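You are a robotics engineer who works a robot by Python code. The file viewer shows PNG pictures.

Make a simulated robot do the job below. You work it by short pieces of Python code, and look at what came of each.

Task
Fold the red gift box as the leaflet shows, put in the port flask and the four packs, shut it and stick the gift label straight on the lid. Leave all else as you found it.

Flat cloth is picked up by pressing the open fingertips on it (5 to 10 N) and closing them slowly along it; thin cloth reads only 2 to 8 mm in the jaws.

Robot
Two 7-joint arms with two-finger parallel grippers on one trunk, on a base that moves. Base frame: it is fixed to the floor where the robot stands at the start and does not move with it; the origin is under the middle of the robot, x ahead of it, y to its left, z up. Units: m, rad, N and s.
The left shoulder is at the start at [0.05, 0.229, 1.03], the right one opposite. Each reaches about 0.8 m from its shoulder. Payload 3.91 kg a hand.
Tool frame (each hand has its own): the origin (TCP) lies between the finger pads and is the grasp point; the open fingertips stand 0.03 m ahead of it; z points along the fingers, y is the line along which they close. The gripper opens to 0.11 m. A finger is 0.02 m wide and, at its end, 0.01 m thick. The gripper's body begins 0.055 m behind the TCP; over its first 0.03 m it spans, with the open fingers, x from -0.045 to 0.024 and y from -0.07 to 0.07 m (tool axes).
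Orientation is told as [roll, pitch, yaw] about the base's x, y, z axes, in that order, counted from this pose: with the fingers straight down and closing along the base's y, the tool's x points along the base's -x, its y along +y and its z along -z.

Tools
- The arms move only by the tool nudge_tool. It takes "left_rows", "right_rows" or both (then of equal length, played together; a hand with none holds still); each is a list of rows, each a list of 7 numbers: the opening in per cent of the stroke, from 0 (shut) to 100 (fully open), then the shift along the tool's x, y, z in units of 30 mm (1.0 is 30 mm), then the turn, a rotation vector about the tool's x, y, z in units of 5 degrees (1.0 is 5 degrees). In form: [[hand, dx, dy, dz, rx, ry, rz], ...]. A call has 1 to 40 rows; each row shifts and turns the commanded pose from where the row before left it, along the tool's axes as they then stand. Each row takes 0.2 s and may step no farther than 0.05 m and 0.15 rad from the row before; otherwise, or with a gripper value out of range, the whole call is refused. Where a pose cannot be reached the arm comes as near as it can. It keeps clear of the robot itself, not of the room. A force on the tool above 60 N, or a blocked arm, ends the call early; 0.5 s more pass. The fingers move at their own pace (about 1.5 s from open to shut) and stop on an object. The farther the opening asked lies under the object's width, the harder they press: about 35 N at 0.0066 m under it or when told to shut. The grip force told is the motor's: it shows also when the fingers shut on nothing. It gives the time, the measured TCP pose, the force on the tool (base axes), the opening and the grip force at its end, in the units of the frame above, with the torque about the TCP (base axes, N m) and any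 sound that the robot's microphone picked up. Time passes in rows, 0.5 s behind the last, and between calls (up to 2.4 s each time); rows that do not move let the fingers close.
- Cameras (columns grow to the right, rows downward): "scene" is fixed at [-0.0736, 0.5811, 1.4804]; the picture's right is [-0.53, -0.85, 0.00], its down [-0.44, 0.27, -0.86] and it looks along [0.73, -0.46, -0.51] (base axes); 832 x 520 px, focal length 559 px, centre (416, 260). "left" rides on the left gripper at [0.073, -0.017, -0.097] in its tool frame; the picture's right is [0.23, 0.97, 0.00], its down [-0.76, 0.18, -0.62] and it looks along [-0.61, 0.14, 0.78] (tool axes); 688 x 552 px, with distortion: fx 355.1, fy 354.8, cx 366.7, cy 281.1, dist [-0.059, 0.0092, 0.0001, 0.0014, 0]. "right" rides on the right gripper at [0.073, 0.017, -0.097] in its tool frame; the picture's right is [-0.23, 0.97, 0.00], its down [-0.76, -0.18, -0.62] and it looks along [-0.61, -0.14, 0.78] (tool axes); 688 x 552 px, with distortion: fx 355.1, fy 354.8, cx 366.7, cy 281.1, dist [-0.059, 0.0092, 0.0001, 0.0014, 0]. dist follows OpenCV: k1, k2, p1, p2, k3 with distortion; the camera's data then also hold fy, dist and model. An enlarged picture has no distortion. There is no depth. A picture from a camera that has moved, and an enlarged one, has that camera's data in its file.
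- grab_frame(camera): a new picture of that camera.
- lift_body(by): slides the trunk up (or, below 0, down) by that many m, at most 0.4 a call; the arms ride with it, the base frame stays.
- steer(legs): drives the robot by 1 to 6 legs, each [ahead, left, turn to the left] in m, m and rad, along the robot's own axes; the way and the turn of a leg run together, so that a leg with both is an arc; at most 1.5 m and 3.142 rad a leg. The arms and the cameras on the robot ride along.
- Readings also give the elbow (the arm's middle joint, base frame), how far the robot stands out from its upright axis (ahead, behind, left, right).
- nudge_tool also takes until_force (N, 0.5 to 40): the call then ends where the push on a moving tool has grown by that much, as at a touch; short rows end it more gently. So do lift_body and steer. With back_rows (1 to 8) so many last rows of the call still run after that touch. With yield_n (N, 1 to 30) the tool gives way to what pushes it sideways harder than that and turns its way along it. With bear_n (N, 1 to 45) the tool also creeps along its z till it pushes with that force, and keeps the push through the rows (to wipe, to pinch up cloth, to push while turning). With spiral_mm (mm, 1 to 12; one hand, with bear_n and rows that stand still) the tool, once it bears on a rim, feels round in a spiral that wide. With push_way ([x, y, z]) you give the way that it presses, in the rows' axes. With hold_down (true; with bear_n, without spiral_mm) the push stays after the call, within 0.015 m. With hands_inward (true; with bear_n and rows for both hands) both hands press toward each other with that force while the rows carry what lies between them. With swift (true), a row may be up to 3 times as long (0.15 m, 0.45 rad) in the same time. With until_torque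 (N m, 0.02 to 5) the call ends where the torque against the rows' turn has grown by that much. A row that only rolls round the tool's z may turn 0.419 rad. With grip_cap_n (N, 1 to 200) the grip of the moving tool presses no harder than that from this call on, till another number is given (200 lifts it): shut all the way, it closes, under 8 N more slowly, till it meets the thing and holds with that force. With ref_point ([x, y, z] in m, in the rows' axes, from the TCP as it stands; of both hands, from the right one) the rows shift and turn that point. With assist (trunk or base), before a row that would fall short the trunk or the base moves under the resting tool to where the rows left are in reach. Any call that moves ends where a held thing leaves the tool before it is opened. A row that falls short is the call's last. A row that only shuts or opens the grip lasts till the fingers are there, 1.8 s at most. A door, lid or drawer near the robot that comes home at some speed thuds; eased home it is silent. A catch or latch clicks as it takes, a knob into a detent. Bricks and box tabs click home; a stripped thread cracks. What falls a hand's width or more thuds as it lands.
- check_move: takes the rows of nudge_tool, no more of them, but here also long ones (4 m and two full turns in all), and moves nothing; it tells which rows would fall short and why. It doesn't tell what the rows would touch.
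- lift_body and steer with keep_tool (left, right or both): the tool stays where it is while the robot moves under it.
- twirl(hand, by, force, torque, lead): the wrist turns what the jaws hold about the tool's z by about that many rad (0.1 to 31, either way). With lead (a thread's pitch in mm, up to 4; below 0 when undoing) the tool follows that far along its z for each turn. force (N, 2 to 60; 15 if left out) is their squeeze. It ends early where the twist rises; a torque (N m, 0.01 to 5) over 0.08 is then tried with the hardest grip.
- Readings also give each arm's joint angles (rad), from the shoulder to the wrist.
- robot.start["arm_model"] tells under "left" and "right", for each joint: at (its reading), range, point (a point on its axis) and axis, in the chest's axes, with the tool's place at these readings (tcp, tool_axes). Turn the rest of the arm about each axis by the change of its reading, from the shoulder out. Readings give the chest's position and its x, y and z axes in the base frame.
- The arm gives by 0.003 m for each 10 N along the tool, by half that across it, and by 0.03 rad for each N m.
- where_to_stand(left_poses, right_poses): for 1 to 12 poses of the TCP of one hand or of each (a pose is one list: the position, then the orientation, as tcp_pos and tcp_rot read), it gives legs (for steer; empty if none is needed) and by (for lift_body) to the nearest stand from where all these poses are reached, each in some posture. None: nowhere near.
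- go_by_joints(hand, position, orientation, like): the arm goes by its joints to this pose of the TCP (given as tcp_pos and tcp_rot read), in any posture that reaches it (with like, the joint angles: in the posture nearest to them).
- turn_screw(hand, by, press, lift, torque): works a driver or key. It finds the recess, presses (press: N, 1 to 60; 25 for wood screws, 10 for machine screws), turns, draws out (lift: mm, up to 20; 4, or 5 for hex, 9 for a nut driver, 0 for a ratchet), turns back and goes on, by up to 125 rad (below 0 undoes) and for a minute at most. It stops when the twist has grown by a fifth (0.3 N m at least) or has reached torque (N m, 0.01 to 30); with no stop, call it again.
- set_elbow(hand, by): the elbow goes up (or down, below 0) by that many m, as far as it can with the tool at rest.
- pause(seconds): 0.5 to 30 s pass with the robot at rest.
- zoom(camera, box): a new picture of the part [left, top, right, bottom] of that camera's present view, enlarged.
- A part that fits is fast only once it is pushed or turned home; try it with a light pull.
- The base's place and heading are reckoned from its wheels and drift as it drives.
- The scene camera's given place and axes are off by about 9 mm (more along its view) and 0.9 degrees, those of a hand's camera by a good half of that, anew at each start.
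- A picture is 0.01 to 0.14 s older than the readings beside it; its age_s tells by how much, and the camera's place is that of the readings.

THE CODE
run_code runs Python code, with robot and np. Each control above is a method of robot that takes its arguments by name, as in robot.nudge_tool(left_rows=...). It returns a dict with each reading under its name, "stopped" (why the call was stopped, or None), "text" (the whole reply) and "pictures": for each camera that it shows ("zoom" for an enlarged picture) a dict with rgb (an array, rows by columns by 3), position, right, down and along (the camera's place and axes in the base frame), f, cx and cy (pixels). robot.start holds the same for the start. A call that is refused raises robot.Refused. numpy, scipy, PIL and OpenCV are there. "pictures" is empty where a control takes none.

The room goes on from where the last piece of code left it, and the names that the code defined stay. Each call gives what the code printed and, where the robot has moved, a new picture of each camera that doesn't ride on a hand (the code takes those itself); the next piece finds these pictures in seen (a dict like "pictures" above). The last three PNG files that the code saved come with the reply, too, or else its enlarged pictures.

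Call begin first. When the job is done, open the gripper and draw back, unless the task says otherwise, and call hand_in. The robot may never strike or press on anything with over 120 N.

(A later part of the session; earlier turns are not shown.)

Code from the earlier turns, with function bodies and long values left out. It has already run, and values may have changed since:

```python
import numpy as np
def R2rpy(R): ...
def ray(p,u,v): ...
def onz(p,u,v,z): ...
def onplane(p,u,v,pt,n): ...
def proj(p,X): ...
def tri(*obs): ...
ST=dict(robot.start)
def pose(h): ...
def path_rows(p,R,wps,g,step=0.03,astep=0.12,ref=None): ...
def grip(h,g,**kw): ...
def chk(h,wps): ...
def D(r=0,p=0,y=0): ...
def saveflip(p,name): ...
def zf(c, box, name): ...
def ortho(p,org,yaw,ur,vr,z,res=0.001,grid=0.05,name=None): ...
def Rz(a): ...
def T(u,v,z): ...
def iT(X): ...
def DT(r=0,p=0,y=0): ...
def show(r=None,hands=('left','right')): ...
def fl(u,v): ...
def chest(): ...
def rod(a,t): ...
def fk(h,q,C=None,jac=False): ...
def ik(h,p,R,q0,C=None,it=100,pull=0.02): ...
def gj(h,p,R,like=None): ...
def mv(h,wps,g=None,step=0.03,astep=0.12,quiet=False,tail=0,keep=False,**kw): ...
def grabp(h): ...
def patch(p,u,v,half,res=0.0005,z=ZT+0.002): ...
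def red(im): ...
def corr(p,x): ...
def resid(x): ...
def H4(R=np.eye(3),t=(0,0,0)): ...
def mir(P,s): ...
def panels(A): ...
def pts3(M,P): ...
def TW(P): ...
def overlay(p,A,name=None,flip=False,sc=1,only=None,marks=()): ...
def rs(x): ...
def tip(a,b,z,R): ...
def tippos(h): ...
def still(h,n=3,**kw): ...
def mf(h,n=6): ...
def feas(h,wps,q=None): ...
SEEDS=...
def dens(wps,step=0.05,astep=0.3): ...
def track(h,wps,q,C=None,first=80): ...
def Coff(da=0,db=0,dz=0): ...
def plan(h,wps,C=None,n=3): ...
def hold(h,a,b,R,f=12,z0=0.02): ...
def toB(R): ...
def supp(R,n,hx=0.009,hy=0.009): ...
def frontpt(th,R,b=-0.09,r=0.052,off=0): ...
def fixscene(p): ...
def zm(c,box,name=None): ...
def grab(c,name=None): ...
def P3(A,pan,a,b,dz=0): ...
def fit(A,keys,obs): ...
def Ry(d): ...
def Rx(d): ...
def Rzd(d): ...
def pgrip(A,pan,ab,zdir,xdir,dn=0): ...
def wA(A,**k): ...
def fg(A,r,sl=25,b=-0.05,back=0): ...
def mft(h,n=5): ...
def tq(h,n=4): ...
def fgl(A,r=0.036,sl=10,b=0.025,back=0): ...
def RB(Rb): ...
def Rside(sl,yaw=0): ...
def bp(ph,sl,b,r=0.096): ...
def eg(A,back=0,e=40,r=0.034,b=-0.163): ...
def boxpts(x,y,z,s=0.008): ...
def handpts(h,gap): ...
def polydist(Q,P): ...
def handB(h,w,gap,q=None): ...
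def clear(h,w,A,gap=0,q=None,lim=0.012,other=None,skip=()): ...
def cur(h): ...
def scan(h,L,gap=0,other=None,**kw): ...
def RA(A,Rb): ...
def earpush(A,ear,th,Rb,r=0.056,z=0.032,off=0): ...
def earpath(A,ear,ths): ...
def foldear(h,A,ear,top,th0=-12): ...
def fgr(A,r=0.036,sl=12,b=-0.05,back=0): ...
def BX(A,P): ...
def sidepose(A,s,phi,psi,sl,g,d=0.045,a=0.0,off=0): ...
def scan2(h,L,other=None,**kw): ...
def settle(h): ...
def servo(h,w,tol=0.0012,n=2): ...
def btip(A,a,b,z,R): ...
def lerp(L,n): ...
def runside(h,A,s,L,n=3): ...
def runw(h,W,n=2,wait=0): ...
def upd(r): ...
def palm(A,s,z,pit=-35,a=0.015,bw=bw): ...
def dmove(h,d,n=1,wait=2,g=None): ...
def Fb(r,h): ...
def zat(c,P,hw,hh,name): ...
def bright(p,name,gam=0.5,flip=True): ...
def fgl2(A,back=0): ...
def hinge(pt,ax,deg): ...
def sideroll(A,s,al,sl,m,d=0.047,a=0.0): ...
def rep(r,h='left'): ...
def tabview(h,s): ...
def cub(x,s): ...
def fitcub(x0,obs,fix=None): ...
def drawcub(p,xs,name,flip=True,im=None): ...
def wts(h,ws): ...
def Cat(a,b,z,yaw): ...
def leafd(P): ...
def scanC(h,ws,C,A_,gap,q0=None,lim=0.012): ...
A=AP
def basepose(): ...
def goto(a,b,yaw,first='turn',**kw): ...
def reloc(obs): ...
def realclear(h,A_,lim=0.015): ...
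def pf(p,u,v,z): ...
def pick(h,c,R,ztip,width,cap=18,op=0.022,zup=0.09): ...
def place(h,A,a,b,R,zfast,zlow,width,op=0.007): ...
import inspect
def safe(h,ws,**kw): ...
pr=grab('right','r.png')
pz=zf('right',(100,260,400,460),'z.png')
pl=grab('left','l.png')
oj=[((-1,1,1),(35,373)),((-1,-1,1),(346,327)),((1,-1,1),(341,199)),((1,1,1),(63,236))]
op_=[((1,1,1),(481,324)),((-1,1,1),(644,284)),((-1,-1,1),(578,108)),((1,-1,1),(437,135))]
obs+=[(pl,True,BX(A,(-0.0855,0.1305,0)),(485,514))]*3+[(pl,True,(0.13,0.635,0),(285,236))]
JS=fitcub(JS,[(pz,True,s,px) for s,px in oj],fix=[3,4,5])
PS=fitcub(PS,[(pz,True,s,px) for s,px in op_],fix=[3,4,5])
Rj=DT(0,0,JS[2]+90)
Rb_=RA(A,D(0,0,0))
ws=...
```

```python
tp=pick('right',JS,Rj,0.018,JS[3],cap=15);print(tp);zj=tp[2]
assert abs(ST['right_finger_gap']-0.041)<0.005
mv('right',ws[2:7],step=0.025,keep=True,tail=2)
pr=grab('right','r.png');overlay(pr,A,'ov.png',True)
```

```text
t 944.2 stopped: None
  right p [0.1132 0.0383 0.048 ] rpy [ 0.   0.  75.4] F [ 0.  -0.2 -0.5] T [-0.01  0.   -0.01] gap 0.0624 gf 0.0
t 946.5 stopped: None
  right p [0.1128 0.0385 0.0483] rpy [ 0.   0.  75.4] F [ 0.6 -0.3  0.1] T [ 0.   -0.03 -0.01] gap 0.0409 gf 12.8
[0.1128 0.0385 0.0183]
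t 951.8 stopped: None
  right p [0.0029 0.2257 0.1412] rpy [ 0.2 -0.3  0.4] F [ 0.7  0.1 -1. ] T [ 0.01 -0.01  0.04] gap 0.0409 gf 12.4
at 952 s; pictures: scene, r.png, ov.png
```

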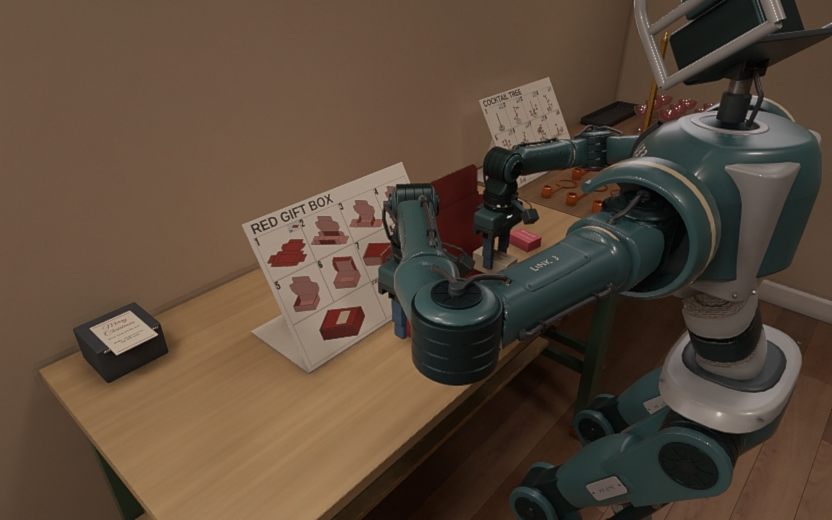

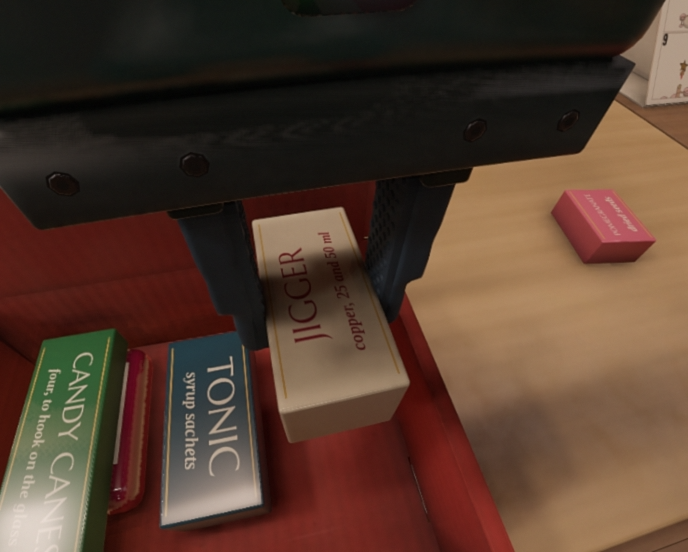

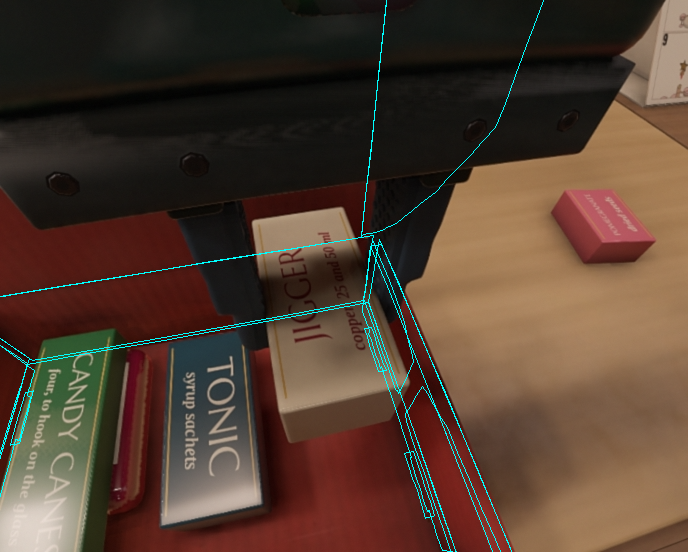

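```python
for u,v in [(168,342),(243,331),(264,505),(160,527)]: print(np.round(pf(pr,u,v,0.037)-[A['a'],A['b'],0],4))
mv('right',[btip(A,0.016,-0.0745,0.10,Rb_)],step=0.012,keep=True,quiet=True,tail=1)
place('right',A,0.016,-0.0745,Rb_,0.034,0.015,0.041,op=0.006)
pr=grab('right','r.png')
```

```text
[0.0598 0.013  0.037 ]
[ 0.0578 -0.0343  0.037 ]
[-0.04  -0.036  0.037]
[-0.0395  0.0134  0.037 ]
t 956.3 stopped: stopped in row 8 (right hand): the force on the tool changed by as much as was asked; the commanded pose now lies on the row's line, as far along as the tool got
  right p [0.0017 0.2261 0.0525] rpy [ 0.1 -0.2  0.5] F [ 0.1 -0.1 -0.2] T [-0.04  0.01  0.  ] gap 0.0409 gf 12.8
  ## stopped in row 8 (right hand): the force on the tool changed by as much as was asked; the commanded pose now lies on the row's line, as far along as the tool got
placed tip [0.0018 0.2262 0.0225]
t 956.9 stopped: None
  right p [0.0019 0.226  0.0525] rpy [ 0.1 -0.1 -0. ] F [-0.   0.2 -0.2] T [ 0.   -0.02 -0.03] gap 0.0473 gf 0.1
at 960 s; pictures: scene, r.png
```

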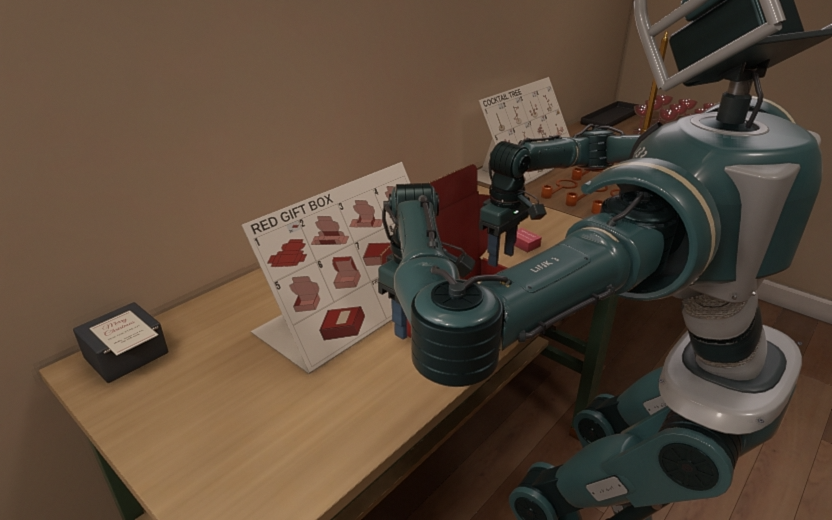

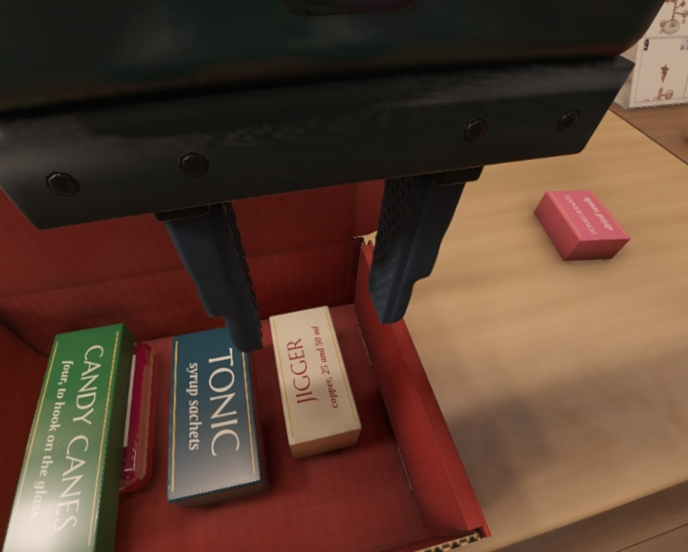

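```python
Rp=DT(0,0,PS[2]-90)
safe('right',[tip(-0.02,0.08,0.125,Rb_),tip(PS[0],PS[1],0.10,Rp)],quiet=True)
tp=pick('right',PS,Rp,0.006,PS[3],cap=15);print(tp)
assert abs(ST['right_finger_gap']-0.050)<0.005
ws=[tip(PS[0],PS[1],0.10,Rp),tip(-0.02,0.08,0.125,Rb_),btip(A,-0.008,-0.073,0.125,Rb_),btip(A,0.011,-0.012,0.11,Rb_)]
safe('right',ws,step=0.025,keep=True,tail=2)
pr=grab('right','r.png')
```

```text
every row is in reach
t 966.9 stopped: None
  right p [ 0.1001 -0.0645  0.0365] rpy [ -0.2  -0.1 -10.1] F [ 0.4 -0.2 -0.4] T [-0.01 -0.03 -0.04] gap 0.0721 gf 0.0
t 969.2 stopped: None
  right p [ 0.0998 -0.0627  0.0375] rpy [ -0.2  -0.2 -10.1] F [-0.4  0.2  1. ] T [ 0.02 -0.02  0.03] gap 0.0511 gf 12.3
[ 0.0998 -0.0628  0.0075]
every row is in reach
t 973.9 stopped: None
  right p [-0.0002  0.2881  0.1412] rpy [-0.1  0.1 -0.2] F [-0.3 -0.5 -0.9] T [ 0.03 -0.01 -0.02] gap 0.0511 gf 12.6
at 974 s; pictures: scene, r.png
```

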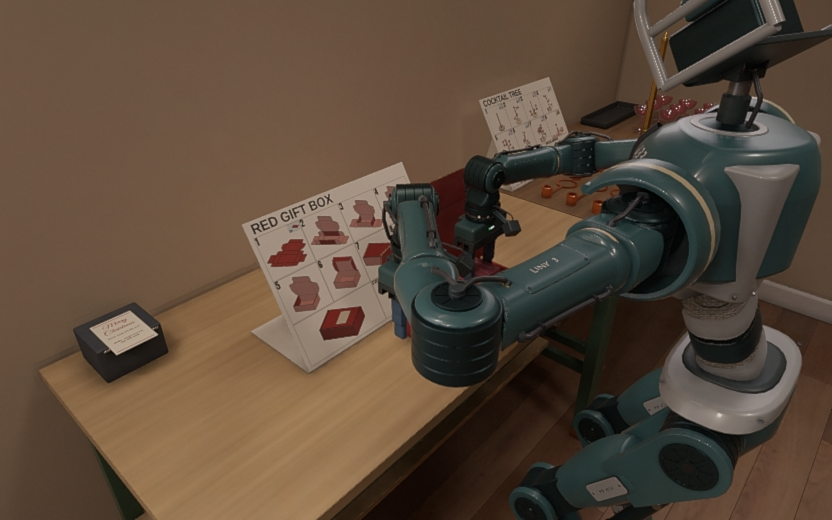

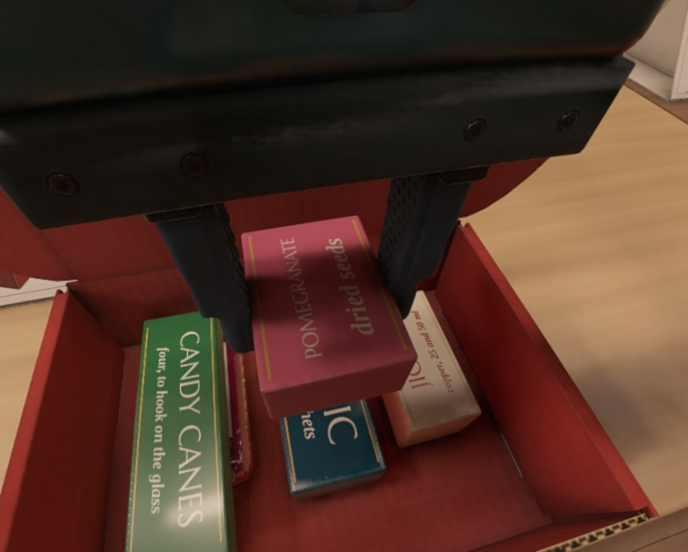

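```python
place('right',A,0.012,-0.0115,Rb_,0.056,0.036,0.051,op=0.007)
safe('right',[btip(A,-0.02,-0.02,0.17,Rb_)],keep=True,tail=2,g=90)
pr=grab('right','r.png')
```

```text
t 977.8 stopped: stopped in row 7 (right hand): the force on the tool changed by as much as was asked; the commanded pose now lies on the row's line, as far along as the tool got
  right p [-0.0009  0.2904  0.0756] rpy [-0.2 -0.2 -0.3] F [-0.  -0.7  0.5] T [-0.02 -0.    0.02] gap 0.0511 gf 12.4
  ## stopped in row 7 (right hand): the force on the tool changed by as much as was asked; the commanded pose now lies on the row's line, as far along as the tool got
placed tip [-0.0008  0.2904  0.0456]
t 978.3 stopped: None
  right p [-0.0009  0.2904  0.0756] rpy [-0.1 -0.2 -0.1] F [-0.1 -0.5 -0.5] T [0.03 0.01 0.  ] gap 0.058 gf 0.1
every row is in reach
t 982.5 stopped: None
  right p [-0.0321  0.2776  0.2001] rpy [-0.2 -0.3  0.3] F [-0.4 -0.5  0.3] T [0.04 0.02 0.02] gap 0.0987 gf 0.0
at 983 s; pictures: scene, r.png
```

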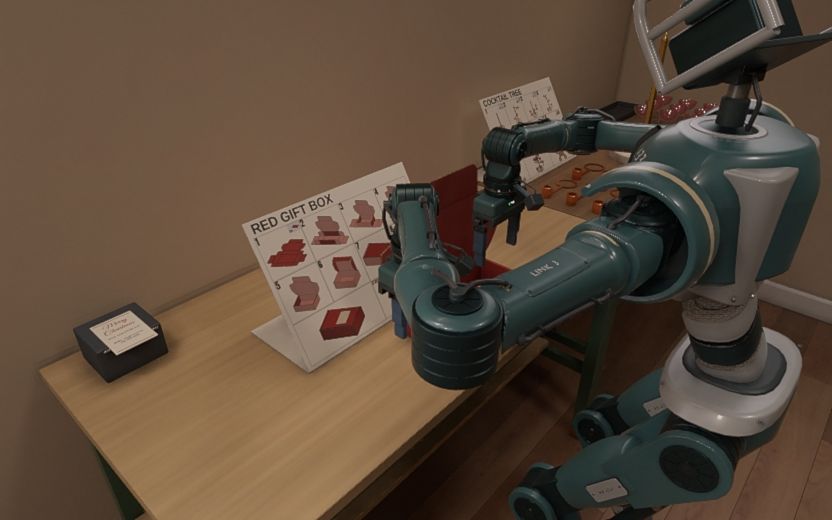

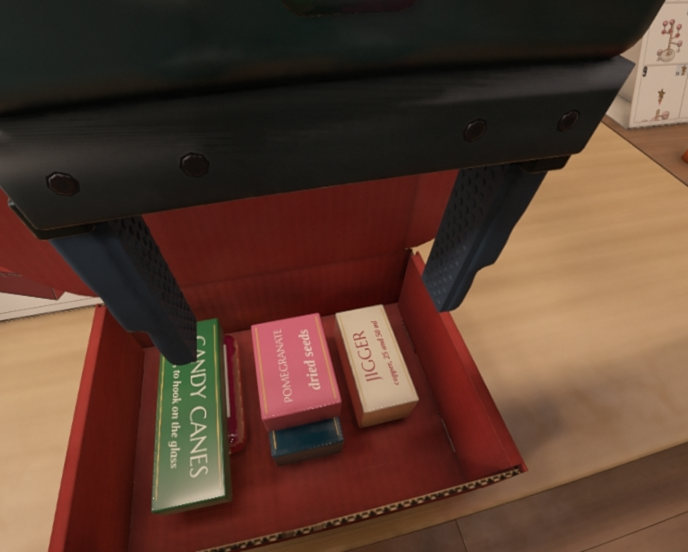

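```python
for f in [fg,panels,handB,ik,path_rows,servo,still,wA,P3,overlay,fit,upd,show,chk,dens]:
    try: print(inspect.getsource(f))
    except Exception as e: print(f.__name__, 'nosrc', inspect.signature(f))
PN=panels(A)
for k in ['L','T','Dr','B','F','Rr']: print(k,np.round(PN[k][1],4).tolist())
print(SEEDS)
print([ (j['range']) for j in robot.start['arm_model']['right']['joints']] if 'joints' in robot.start['arm_model']['right'] else robot.start['arm_model']['right'])
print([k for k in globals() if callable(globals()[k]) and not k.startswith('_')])
```

```text
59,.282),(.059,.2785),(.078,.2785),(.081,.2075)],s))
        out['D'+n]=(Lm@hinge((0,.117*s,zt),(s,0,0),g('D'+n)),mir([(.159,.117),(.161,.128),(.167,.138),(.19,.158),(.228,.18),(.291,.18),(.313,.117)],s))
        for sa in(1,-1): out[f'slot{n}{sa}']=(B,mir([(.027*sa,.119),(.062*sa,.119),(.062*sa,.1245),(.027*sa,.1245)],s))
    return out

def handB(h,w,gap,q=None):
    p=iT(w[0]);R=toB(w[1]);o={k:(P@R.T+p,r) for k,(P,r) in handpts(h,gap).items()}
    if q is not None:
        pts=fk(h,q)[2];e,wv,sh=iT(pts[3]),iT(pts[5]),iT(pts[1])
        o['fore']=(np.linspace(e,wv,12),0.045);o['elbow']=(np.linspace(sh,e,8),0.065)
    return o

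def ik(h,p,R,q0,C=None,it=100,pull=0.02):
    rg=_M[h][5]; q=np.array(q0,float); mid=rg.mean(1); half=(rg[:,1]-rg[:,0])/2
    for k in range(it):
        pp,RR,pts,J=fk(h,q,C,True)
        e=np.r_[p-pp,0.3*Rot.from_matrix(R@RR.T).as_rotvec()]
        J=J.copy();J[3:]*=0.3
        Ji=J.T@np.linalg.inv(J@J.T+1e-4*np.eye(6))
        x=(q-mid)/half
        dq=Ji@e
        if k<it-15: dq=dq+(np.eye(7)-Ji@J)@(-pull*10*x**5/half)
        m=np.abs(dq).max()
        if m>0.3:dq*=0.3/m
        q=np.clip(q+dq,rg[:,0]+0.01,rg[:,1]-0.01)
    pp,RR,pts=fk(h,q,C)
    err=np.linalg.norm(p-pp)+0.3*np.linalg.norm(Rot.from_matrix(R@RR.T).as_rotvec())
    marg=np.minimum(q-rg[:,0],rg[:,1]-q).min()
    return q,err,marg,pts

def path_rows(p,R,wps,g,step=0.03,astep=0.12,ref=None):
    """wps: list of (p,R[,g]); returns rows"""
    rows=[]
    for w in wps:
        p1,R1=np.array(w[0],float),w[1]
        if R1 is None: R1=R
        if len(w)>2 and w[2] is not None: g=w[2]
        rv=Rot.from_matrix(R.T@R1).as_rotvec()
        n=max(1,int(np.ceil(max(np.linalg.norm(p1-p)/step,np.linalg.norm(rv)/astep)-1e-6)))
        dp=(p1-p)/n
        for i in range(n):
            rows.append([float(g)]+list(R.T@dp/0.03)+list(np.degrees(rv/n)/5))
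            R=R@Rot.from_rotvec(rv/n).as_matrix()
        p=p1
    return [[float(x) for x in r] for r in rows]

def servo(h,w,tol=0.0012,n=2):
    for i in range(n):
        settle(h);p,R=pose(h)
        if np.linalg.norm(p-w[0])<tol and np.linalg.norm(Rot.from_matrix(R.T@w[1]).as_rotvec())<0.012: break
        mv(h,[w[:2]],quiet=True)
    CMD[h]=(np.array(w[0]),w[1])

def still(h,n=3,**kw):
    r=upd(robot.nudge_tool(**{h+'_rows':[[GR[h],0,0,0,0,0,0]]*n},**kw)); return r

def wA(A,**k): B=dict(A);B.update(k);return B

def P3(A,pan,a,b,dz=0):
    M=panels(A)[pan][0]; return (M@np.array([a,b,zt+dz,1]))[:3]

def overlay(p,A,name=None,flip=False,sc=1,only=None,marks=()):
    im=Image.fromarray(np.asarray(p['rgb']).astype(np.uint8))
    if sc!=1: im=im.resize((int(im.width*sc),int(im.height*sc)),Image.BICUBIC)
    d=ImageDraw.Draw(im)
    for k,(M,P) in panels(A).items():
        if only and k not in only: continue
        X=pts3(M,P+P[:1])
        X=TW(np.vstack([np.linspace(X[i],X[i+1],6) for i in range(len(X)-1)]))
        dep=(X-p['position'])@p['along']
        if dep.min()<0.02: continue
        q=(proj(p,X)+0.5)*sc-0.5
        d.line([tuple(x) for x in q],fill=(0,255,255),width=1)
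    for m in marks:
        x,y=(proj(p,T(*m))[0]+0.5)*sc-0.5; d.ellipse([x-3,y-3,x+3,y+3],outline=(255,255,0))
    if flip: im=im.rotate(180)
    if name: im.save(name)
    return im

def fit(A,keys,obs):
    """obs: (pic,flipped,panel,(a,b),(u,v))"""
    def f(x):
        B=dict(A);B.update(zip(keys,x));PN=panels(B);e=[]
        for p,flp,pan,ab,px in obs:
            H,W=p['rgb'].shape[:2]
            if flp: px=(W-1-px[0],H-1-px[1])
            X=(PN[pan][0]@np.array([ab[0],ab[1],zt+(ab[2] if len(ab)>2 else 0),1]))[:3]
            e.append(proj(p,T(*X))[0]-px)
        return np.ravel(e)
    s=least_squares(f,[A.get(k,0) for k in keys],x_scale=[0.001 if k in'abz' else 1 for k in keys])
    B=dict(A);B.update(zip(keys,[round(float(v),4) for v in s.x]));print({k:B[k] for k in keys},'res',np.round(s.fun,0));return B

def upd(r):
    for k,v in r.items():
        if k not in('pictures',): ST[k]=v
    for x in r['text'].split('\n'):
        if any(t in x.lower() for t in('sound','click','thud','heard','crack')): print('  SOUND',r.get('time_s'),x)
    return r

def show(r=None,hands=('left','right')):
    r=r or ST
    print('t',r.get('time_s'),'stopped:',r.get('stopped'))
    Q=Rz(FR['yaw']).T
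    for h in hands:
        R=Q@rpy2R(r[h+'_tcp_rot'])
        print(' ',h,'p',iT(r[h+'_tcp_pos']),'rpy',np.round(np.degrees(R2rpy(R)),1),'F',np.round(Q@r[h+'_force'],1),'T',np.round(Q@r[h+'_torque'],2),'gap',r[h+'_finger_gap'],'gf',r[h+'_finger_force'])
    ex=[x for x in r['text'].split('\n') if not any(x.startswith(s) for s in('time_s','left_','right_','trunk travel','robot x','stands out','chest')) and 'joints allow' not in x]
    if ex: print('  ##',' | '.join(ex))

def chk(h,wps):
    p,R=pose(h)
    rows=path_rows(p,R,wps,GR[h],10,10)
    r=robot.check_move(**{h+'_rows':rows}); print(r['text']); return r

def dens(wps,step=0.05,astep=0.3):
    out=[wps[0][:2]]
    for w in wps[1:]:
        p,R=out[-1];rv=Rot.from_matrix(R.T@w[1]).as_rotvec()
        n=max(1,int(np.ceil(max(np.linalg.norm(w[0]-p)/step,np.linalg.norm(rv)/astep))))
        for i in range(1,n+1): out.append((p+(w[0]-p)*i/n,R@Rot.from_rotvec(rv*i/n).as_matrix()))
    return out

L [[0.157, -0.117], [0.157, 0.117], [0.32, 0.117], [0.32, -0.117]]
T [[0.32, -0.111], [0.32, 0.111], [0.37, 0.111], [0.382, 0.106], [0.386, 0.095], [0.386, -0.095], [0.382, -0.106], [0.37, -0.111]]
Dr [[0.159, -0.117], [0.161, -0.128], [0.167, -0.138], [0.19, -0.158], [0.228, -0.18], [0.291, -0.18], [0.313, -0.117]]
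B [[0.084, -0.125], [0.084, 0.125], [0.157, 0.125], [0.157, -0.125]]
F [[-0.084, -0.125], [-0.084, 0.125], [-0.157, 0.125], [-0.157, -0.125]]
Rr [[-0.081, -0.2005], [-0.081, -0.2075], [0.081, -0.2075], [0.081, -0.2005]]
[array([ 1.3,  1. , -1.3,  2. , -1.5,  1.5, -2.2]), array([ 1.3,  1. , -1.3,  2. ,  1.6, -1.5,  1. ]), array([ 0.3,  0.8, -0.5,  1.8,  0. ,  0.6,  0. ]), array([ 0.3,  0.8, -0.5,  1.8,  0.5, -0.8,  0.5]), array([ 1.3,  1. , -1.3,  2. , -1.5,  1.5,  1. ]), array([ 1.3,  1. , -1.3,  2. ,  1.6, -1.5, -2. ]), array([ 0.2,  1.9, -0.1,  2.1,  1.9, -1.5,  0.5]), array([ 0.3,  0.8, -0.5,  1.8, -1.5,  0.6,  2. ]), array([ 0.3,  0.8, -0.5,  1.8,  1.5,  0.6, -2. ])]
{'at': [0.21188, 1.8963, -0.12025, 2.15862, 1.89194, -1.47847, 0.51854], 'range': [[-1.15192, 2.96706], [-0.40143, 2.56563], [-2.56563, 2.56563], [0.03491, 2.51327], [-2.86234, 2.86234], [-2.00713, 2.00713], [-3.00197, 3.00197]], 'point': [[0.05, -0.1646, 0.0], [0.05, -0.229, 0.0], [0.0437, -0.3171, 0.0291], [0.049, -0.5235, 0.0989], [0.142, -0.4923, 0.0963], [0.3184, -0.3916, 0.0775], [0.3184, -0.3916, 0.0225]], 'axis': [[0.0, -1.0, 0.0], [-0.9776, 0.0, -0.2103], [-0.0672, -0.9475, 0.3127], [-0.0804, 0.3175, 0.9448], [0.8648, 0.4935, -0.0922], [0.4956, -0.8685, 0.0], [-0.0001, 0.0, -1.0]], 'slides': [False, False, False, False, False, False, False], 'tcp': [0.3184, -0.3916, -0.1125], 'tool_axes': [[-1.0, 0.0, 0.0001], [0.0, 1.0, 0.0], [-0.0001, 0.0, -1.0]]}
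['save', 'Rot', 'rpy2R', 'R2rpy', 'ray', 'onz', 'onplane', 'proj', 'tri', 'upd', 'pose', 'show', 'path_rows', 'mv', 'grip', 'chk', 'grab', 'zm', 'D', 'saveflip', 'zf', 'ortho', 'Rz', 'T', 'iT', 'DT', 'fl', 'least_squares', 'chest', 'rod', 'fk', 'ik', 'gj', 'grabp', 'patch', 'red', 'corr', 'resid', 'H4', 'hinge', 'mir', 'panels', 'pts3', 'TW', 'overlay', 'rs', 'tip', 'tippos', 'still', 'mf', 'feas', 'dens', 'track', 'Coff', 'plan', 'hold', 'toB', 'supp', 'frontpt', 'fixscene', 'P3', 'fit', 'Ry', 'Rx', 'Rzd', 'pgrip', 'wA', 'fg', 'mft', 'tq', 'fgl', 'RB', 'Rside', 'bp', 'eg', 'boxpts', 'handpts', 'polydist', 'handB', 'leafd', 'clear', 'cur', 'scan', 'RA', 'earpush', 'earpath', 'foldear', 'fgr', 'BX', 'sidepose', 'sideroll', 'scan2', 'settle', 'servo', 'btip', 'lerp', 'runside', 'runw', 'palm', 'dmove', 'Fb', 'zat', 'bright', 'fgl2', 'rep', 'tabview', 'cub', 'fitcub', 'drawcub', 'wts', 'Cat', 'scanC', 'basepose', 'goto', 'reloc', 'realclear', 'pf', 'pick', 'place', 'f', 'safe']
at 983 s; pictures: none, as the robot has not moved
```

```python
Rf=RA(A,D(0,0,90))
ws=[btip(A,-0.06,-0.01,0.16,Rb_),btip(A,-0.084,-0.01,0.14,Rf),btip(A,-0.084,-0.01,0.09,Rf),btip(A,-0.084,-0.01,0.043,Rf)]
A1=wA(A,b=0.0);A2=wA(A,a=0.02,b=-0.02)
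ws2=[btip(A1,-0.084,-0.01,0.043,Rf),btip(A2,-0.084,-0.01,0.043,Rf),btip(A2,-0.084,-0.01,0.12,Rf)]
chk('right',ws+ws2)
scan('right',[(w,A) for w in dens(ws)],gap=0.018,other=cur('left'))
```

```text
every row is in reach
  e0.000 m0.41 [-0.072  0.29   0.16 ] []
  e0.000 m0.41 [-0.076  0.29   0.157] []
  e0.000 m0.40 [-0.08   0.29   0.153] []
  e0.000 m0.40 [-0.084  0.29   0.15 ] []
  e0.000 m0.40 [-0.088  0.29   0.147] []
  e0.000 m0.39 [-0.092  0.29   0.143] []
  e0.000 m0.39 [-0.096  0.29   0.14 ] []
  e0.000 m0.39 [-0.096  0.29   0.115] []
  e0.000 m0.38 [-0.096  0.29   0.09 ] []
  e0.000 m0.39 [-0.096  0.29   0.043] ['finger-F:6']
at 983 s; pictures: scene
```

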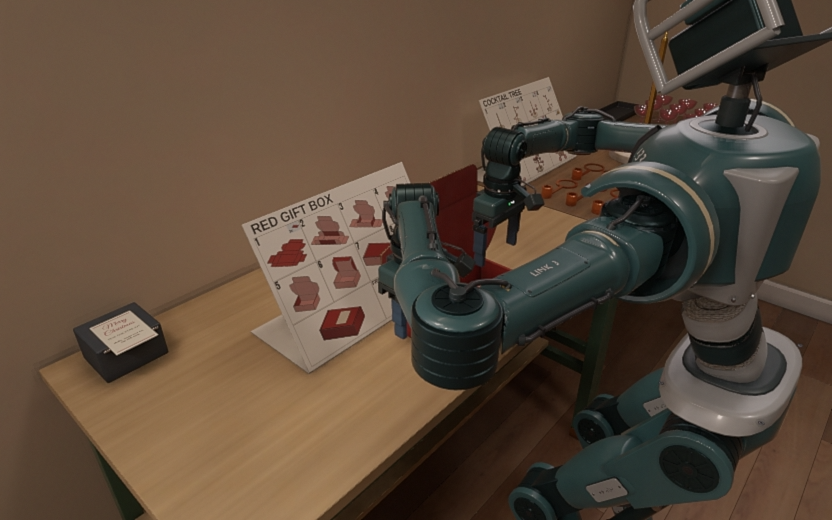

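```python
mv('right',ws[:3],g=20,tail=2)
servo('right',ws[2])
pr=grab('right','r.png');overlay(pr,A,'ov.png',True,only=['F','floor','Rr','Rl','B'])
```

```text
t 986.8 stopped: None
  right p [-0.095   0.2894  0.1209] rpy [ 0.2  0.2 90. ] F [0.2 0.3 1.1] T [ 0.01 -0.    0.  ] gap 0.0232 gf 0.1
at 989 s; pictures: scene, r.png, ov.png
```

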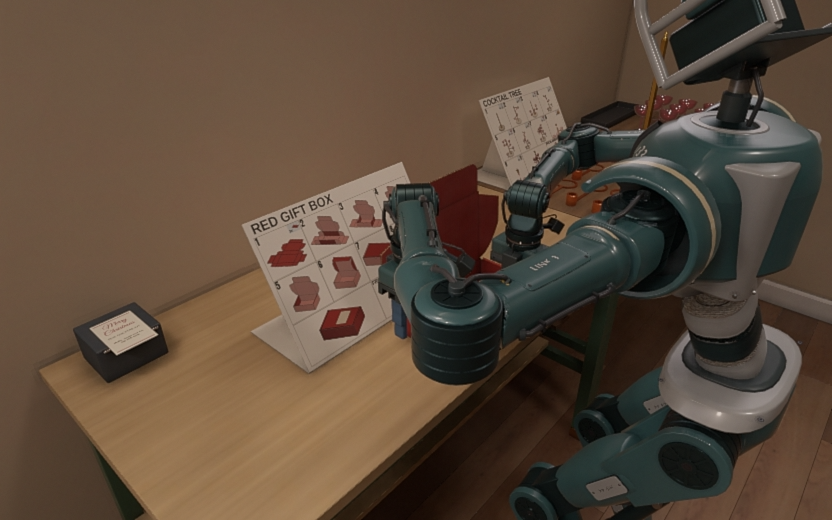

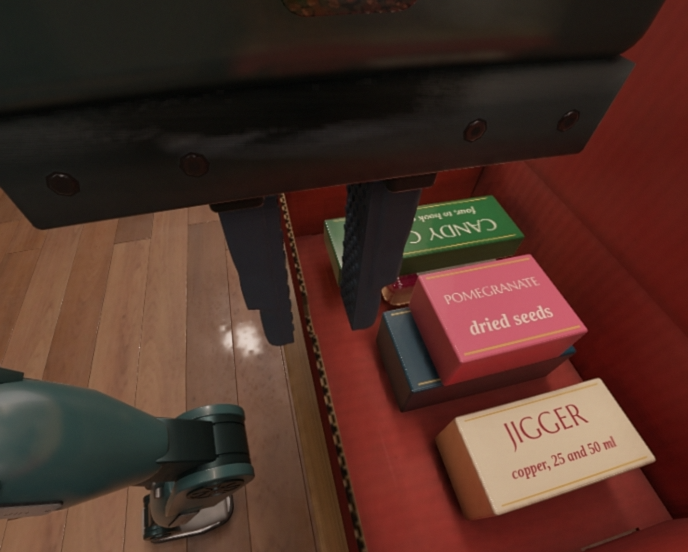

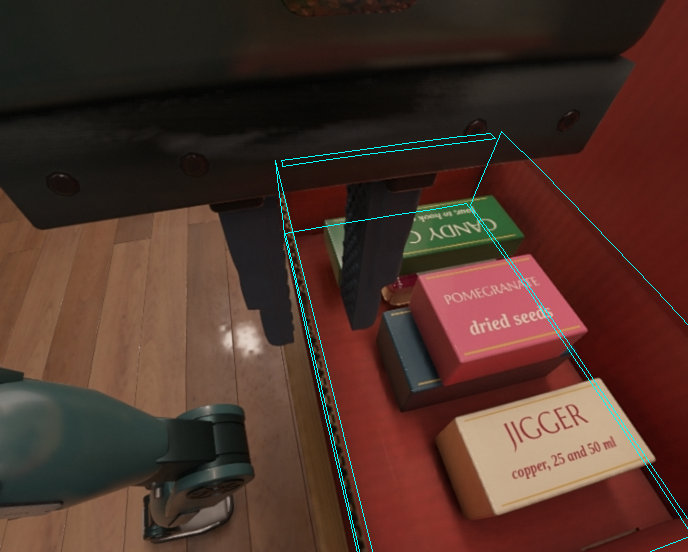

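```python
print([np.round(pf(pr,u,v,0.0745)-[A['a'],A['b'],0],4) for u,v in [(283,200),(315,355),(340,460),(361,548)]])
fa=-0.0855
mv('right',[btip(A,fa,-0.01,0.09,Rf),btip(A,fa,-0.01,0.043,Rf)],step=0.012,keep=True,tail=2)
grip('right',0,grip_cap_n=200);still('right',2)
print(mft('right'))
mv('right',[btip(wA(A,b=0.22),fa,-0.01,0.043,Rf)],step=0.008,keep=True,tail=1)
pr=grab('right','r.png');overlay(pr,wA(A,b=0.22),'ov.png',True,only=['F','floor','Rr','Rl','B'])
```

```text
[array([-0.0861,  0.0844,  0.0745]), array([-0.0886, -0.0191,  0.0745]), array([-0.0886, -0.0617,  0.0745]), array([-0.0885, -0.0888,  0.0745])]
t 990.5 stopped: None
  right p [-0.0991  0.2894  0.0734] rpy [ 0.3 -0.2 90. ] F [-0.3  0.2  0.1] T [-0.02  0.02 -0.01] gap 0.0222 gf 0.0
t 991.3 stopped: None
  right p [-0.099   0.2894  0.0734] rpy [ 0.1 -0.2 89.8] F [ 0.8 -0.4  0. ] T [ 0.04 -0.11 -0.13] gap 0.0027 gf 34.9
(array([ 0.3,  0.2, -0.1]), array([ 0.03, -0.15, -0.14]))
t 995.2 stopped: None
  right p [-0.0987  0.2094  0.075 ] rpy [ 0.  -0.2 90.5] F [0.7 2.5 3.2] T [-0.05 -0.08  0.26] gap 0.0024 gf 35.4
at 995 s; pictures: scene, r.png, ov.png
```

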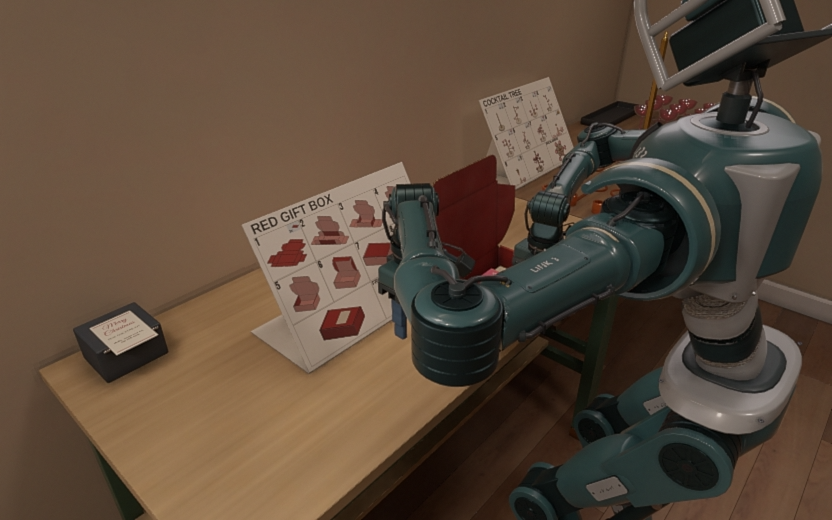

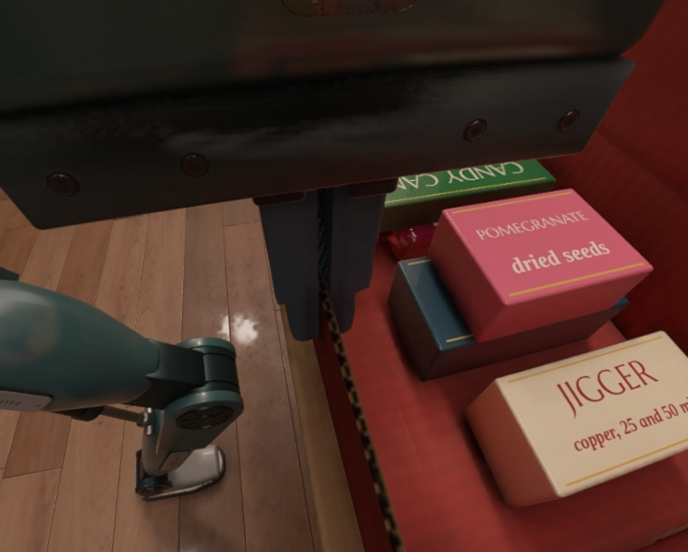

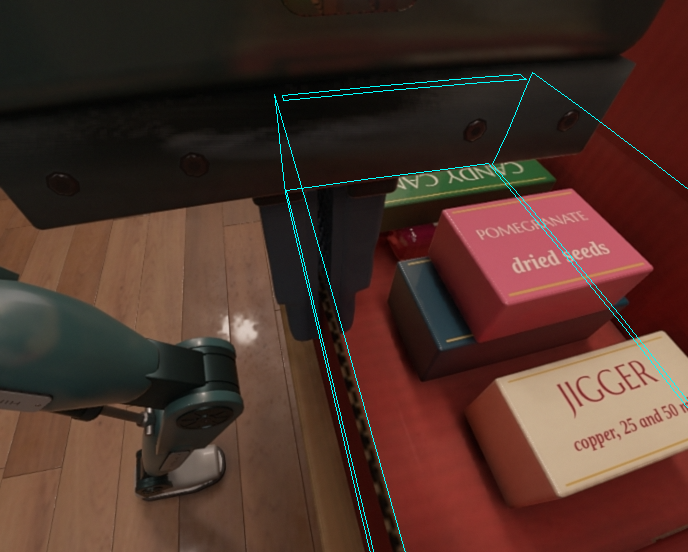

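```python
safe('right',[btip(wA(A,b=0.10),fa,-0.01,0.0445,Rf),btip(wA(A,b=0.0),fa,-0.01,0.0445,Rf)],step=0.01,keep=True)
safe('right',[btip(wA(A,a=0.02,b=-0.02),fa,-0.01,0.0445,Rf)],step=0.008,keep=True,tail=2)
print(mft('right'))
A=wA(A,a=0.02,b=-0.02)
grip('right',18)
mv('right',[btip(A,fa,-0.01,0.10,Rf)],step=0.012,keep=True,quiet=True)
safe('right',[btip(A,-0.06,-0.0,0.19,Rb_)],keep=True,tail=2,g=60)
pr=grab('right','r.png');overlay(pr,A,'ov.png',True)
```

```text
every row is in reach
t 1000.2 stopped: None
  right p [-0.099  -0.01    0.0737] rpy [-0.  -0.3 90.5] F [-0.4  0.8  0.4] T [ 0.36 -0.12  0.28] gap 0.0023 gf 35.2
every row is in reach
t 1001.6 stopped: None
  right p [-0.0671 -0.0298  0.0741] rpy [ 0.2 -0.3 90.2] F [-3.   1.7  0.3] T [-0.21 -0.03  0.18] gap 0.0023 gf 34.8
(array([-2. ,  0.6,  0.1]), array([ 0.07, -0.04,  0.19]))
t 1003.3 stopped: None
  right p [-0.0667 -0.03    0.0741] rpy [ 0.1 -0.2 89.8] F [0.3 0.1 0.5] T [-0.03 -0.01  0.03] gap 0.0195 gf 0.1
every row is in reach
t 1008.2 stopped: None
  right p [-0.042  -0.0188  0.2173] rpy [0.1 0.1 0. ] F [-0.1  0.1 -0.3] T [-0.02  0.01 -0.01] gap 0.0659 gf 0.0
at 1008 s; pictures: scene, r.png, ov.png
```

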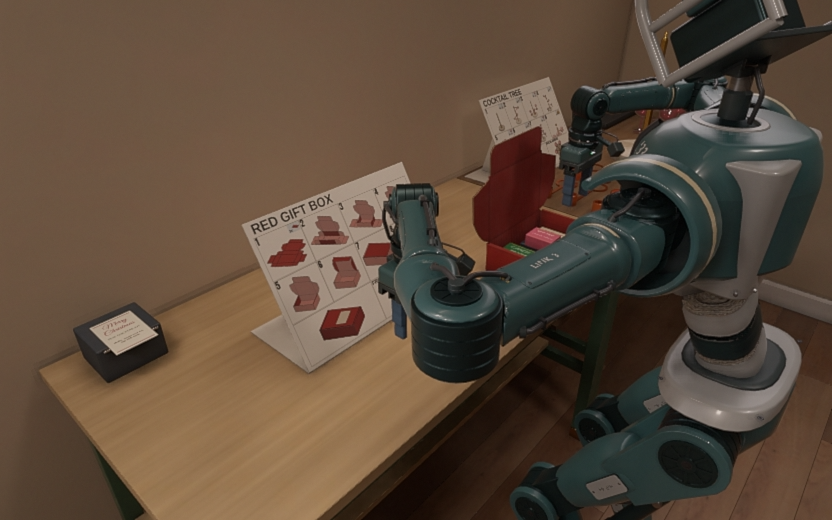

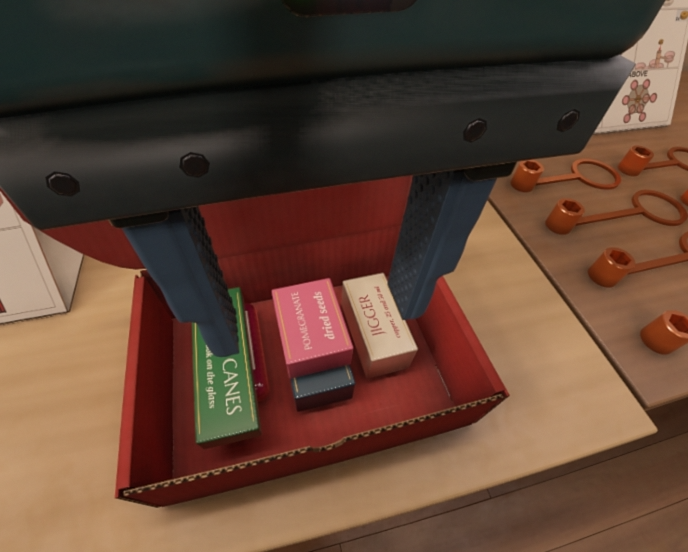

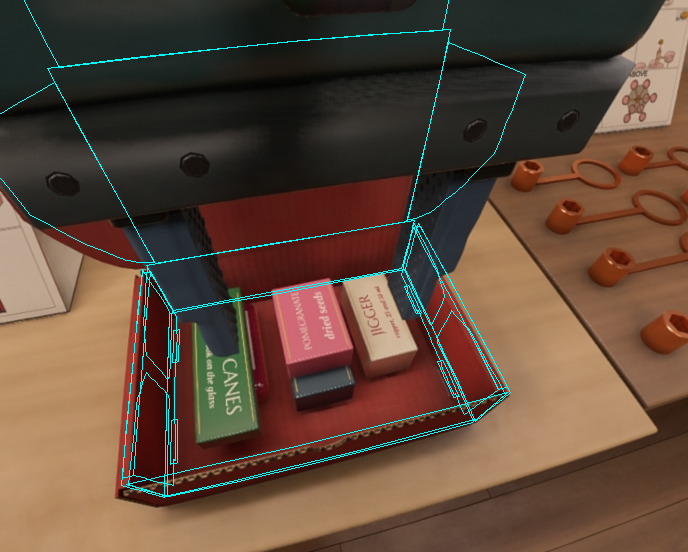

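```python
z1=zf('right',(240,390,420,510),'z1.png')
ws=[tip(-0.04,0.43,0.16,DT(0,-45,0))]
print(np.round(DT(0,-45,0)[:,2],2))
chk('left',ws);scan('left',[(w,A) for w in ws],gap=0.11)
```

```text
[ 0.67  0.21 -0.71]
left hand would fall short: row 1 (row 1: joint 4 at its end (1 is at the shoulder); short by 0.071 m and 0.454 rad; the last pose is in reach with the trunk moved by -0.25 m; with assist the robot looks for a place from which the rows are in reach)
  e0.194 m0.01 [-0.04  0.43  0.16] []
at 1008 s; pictures: scene, z1.png
```

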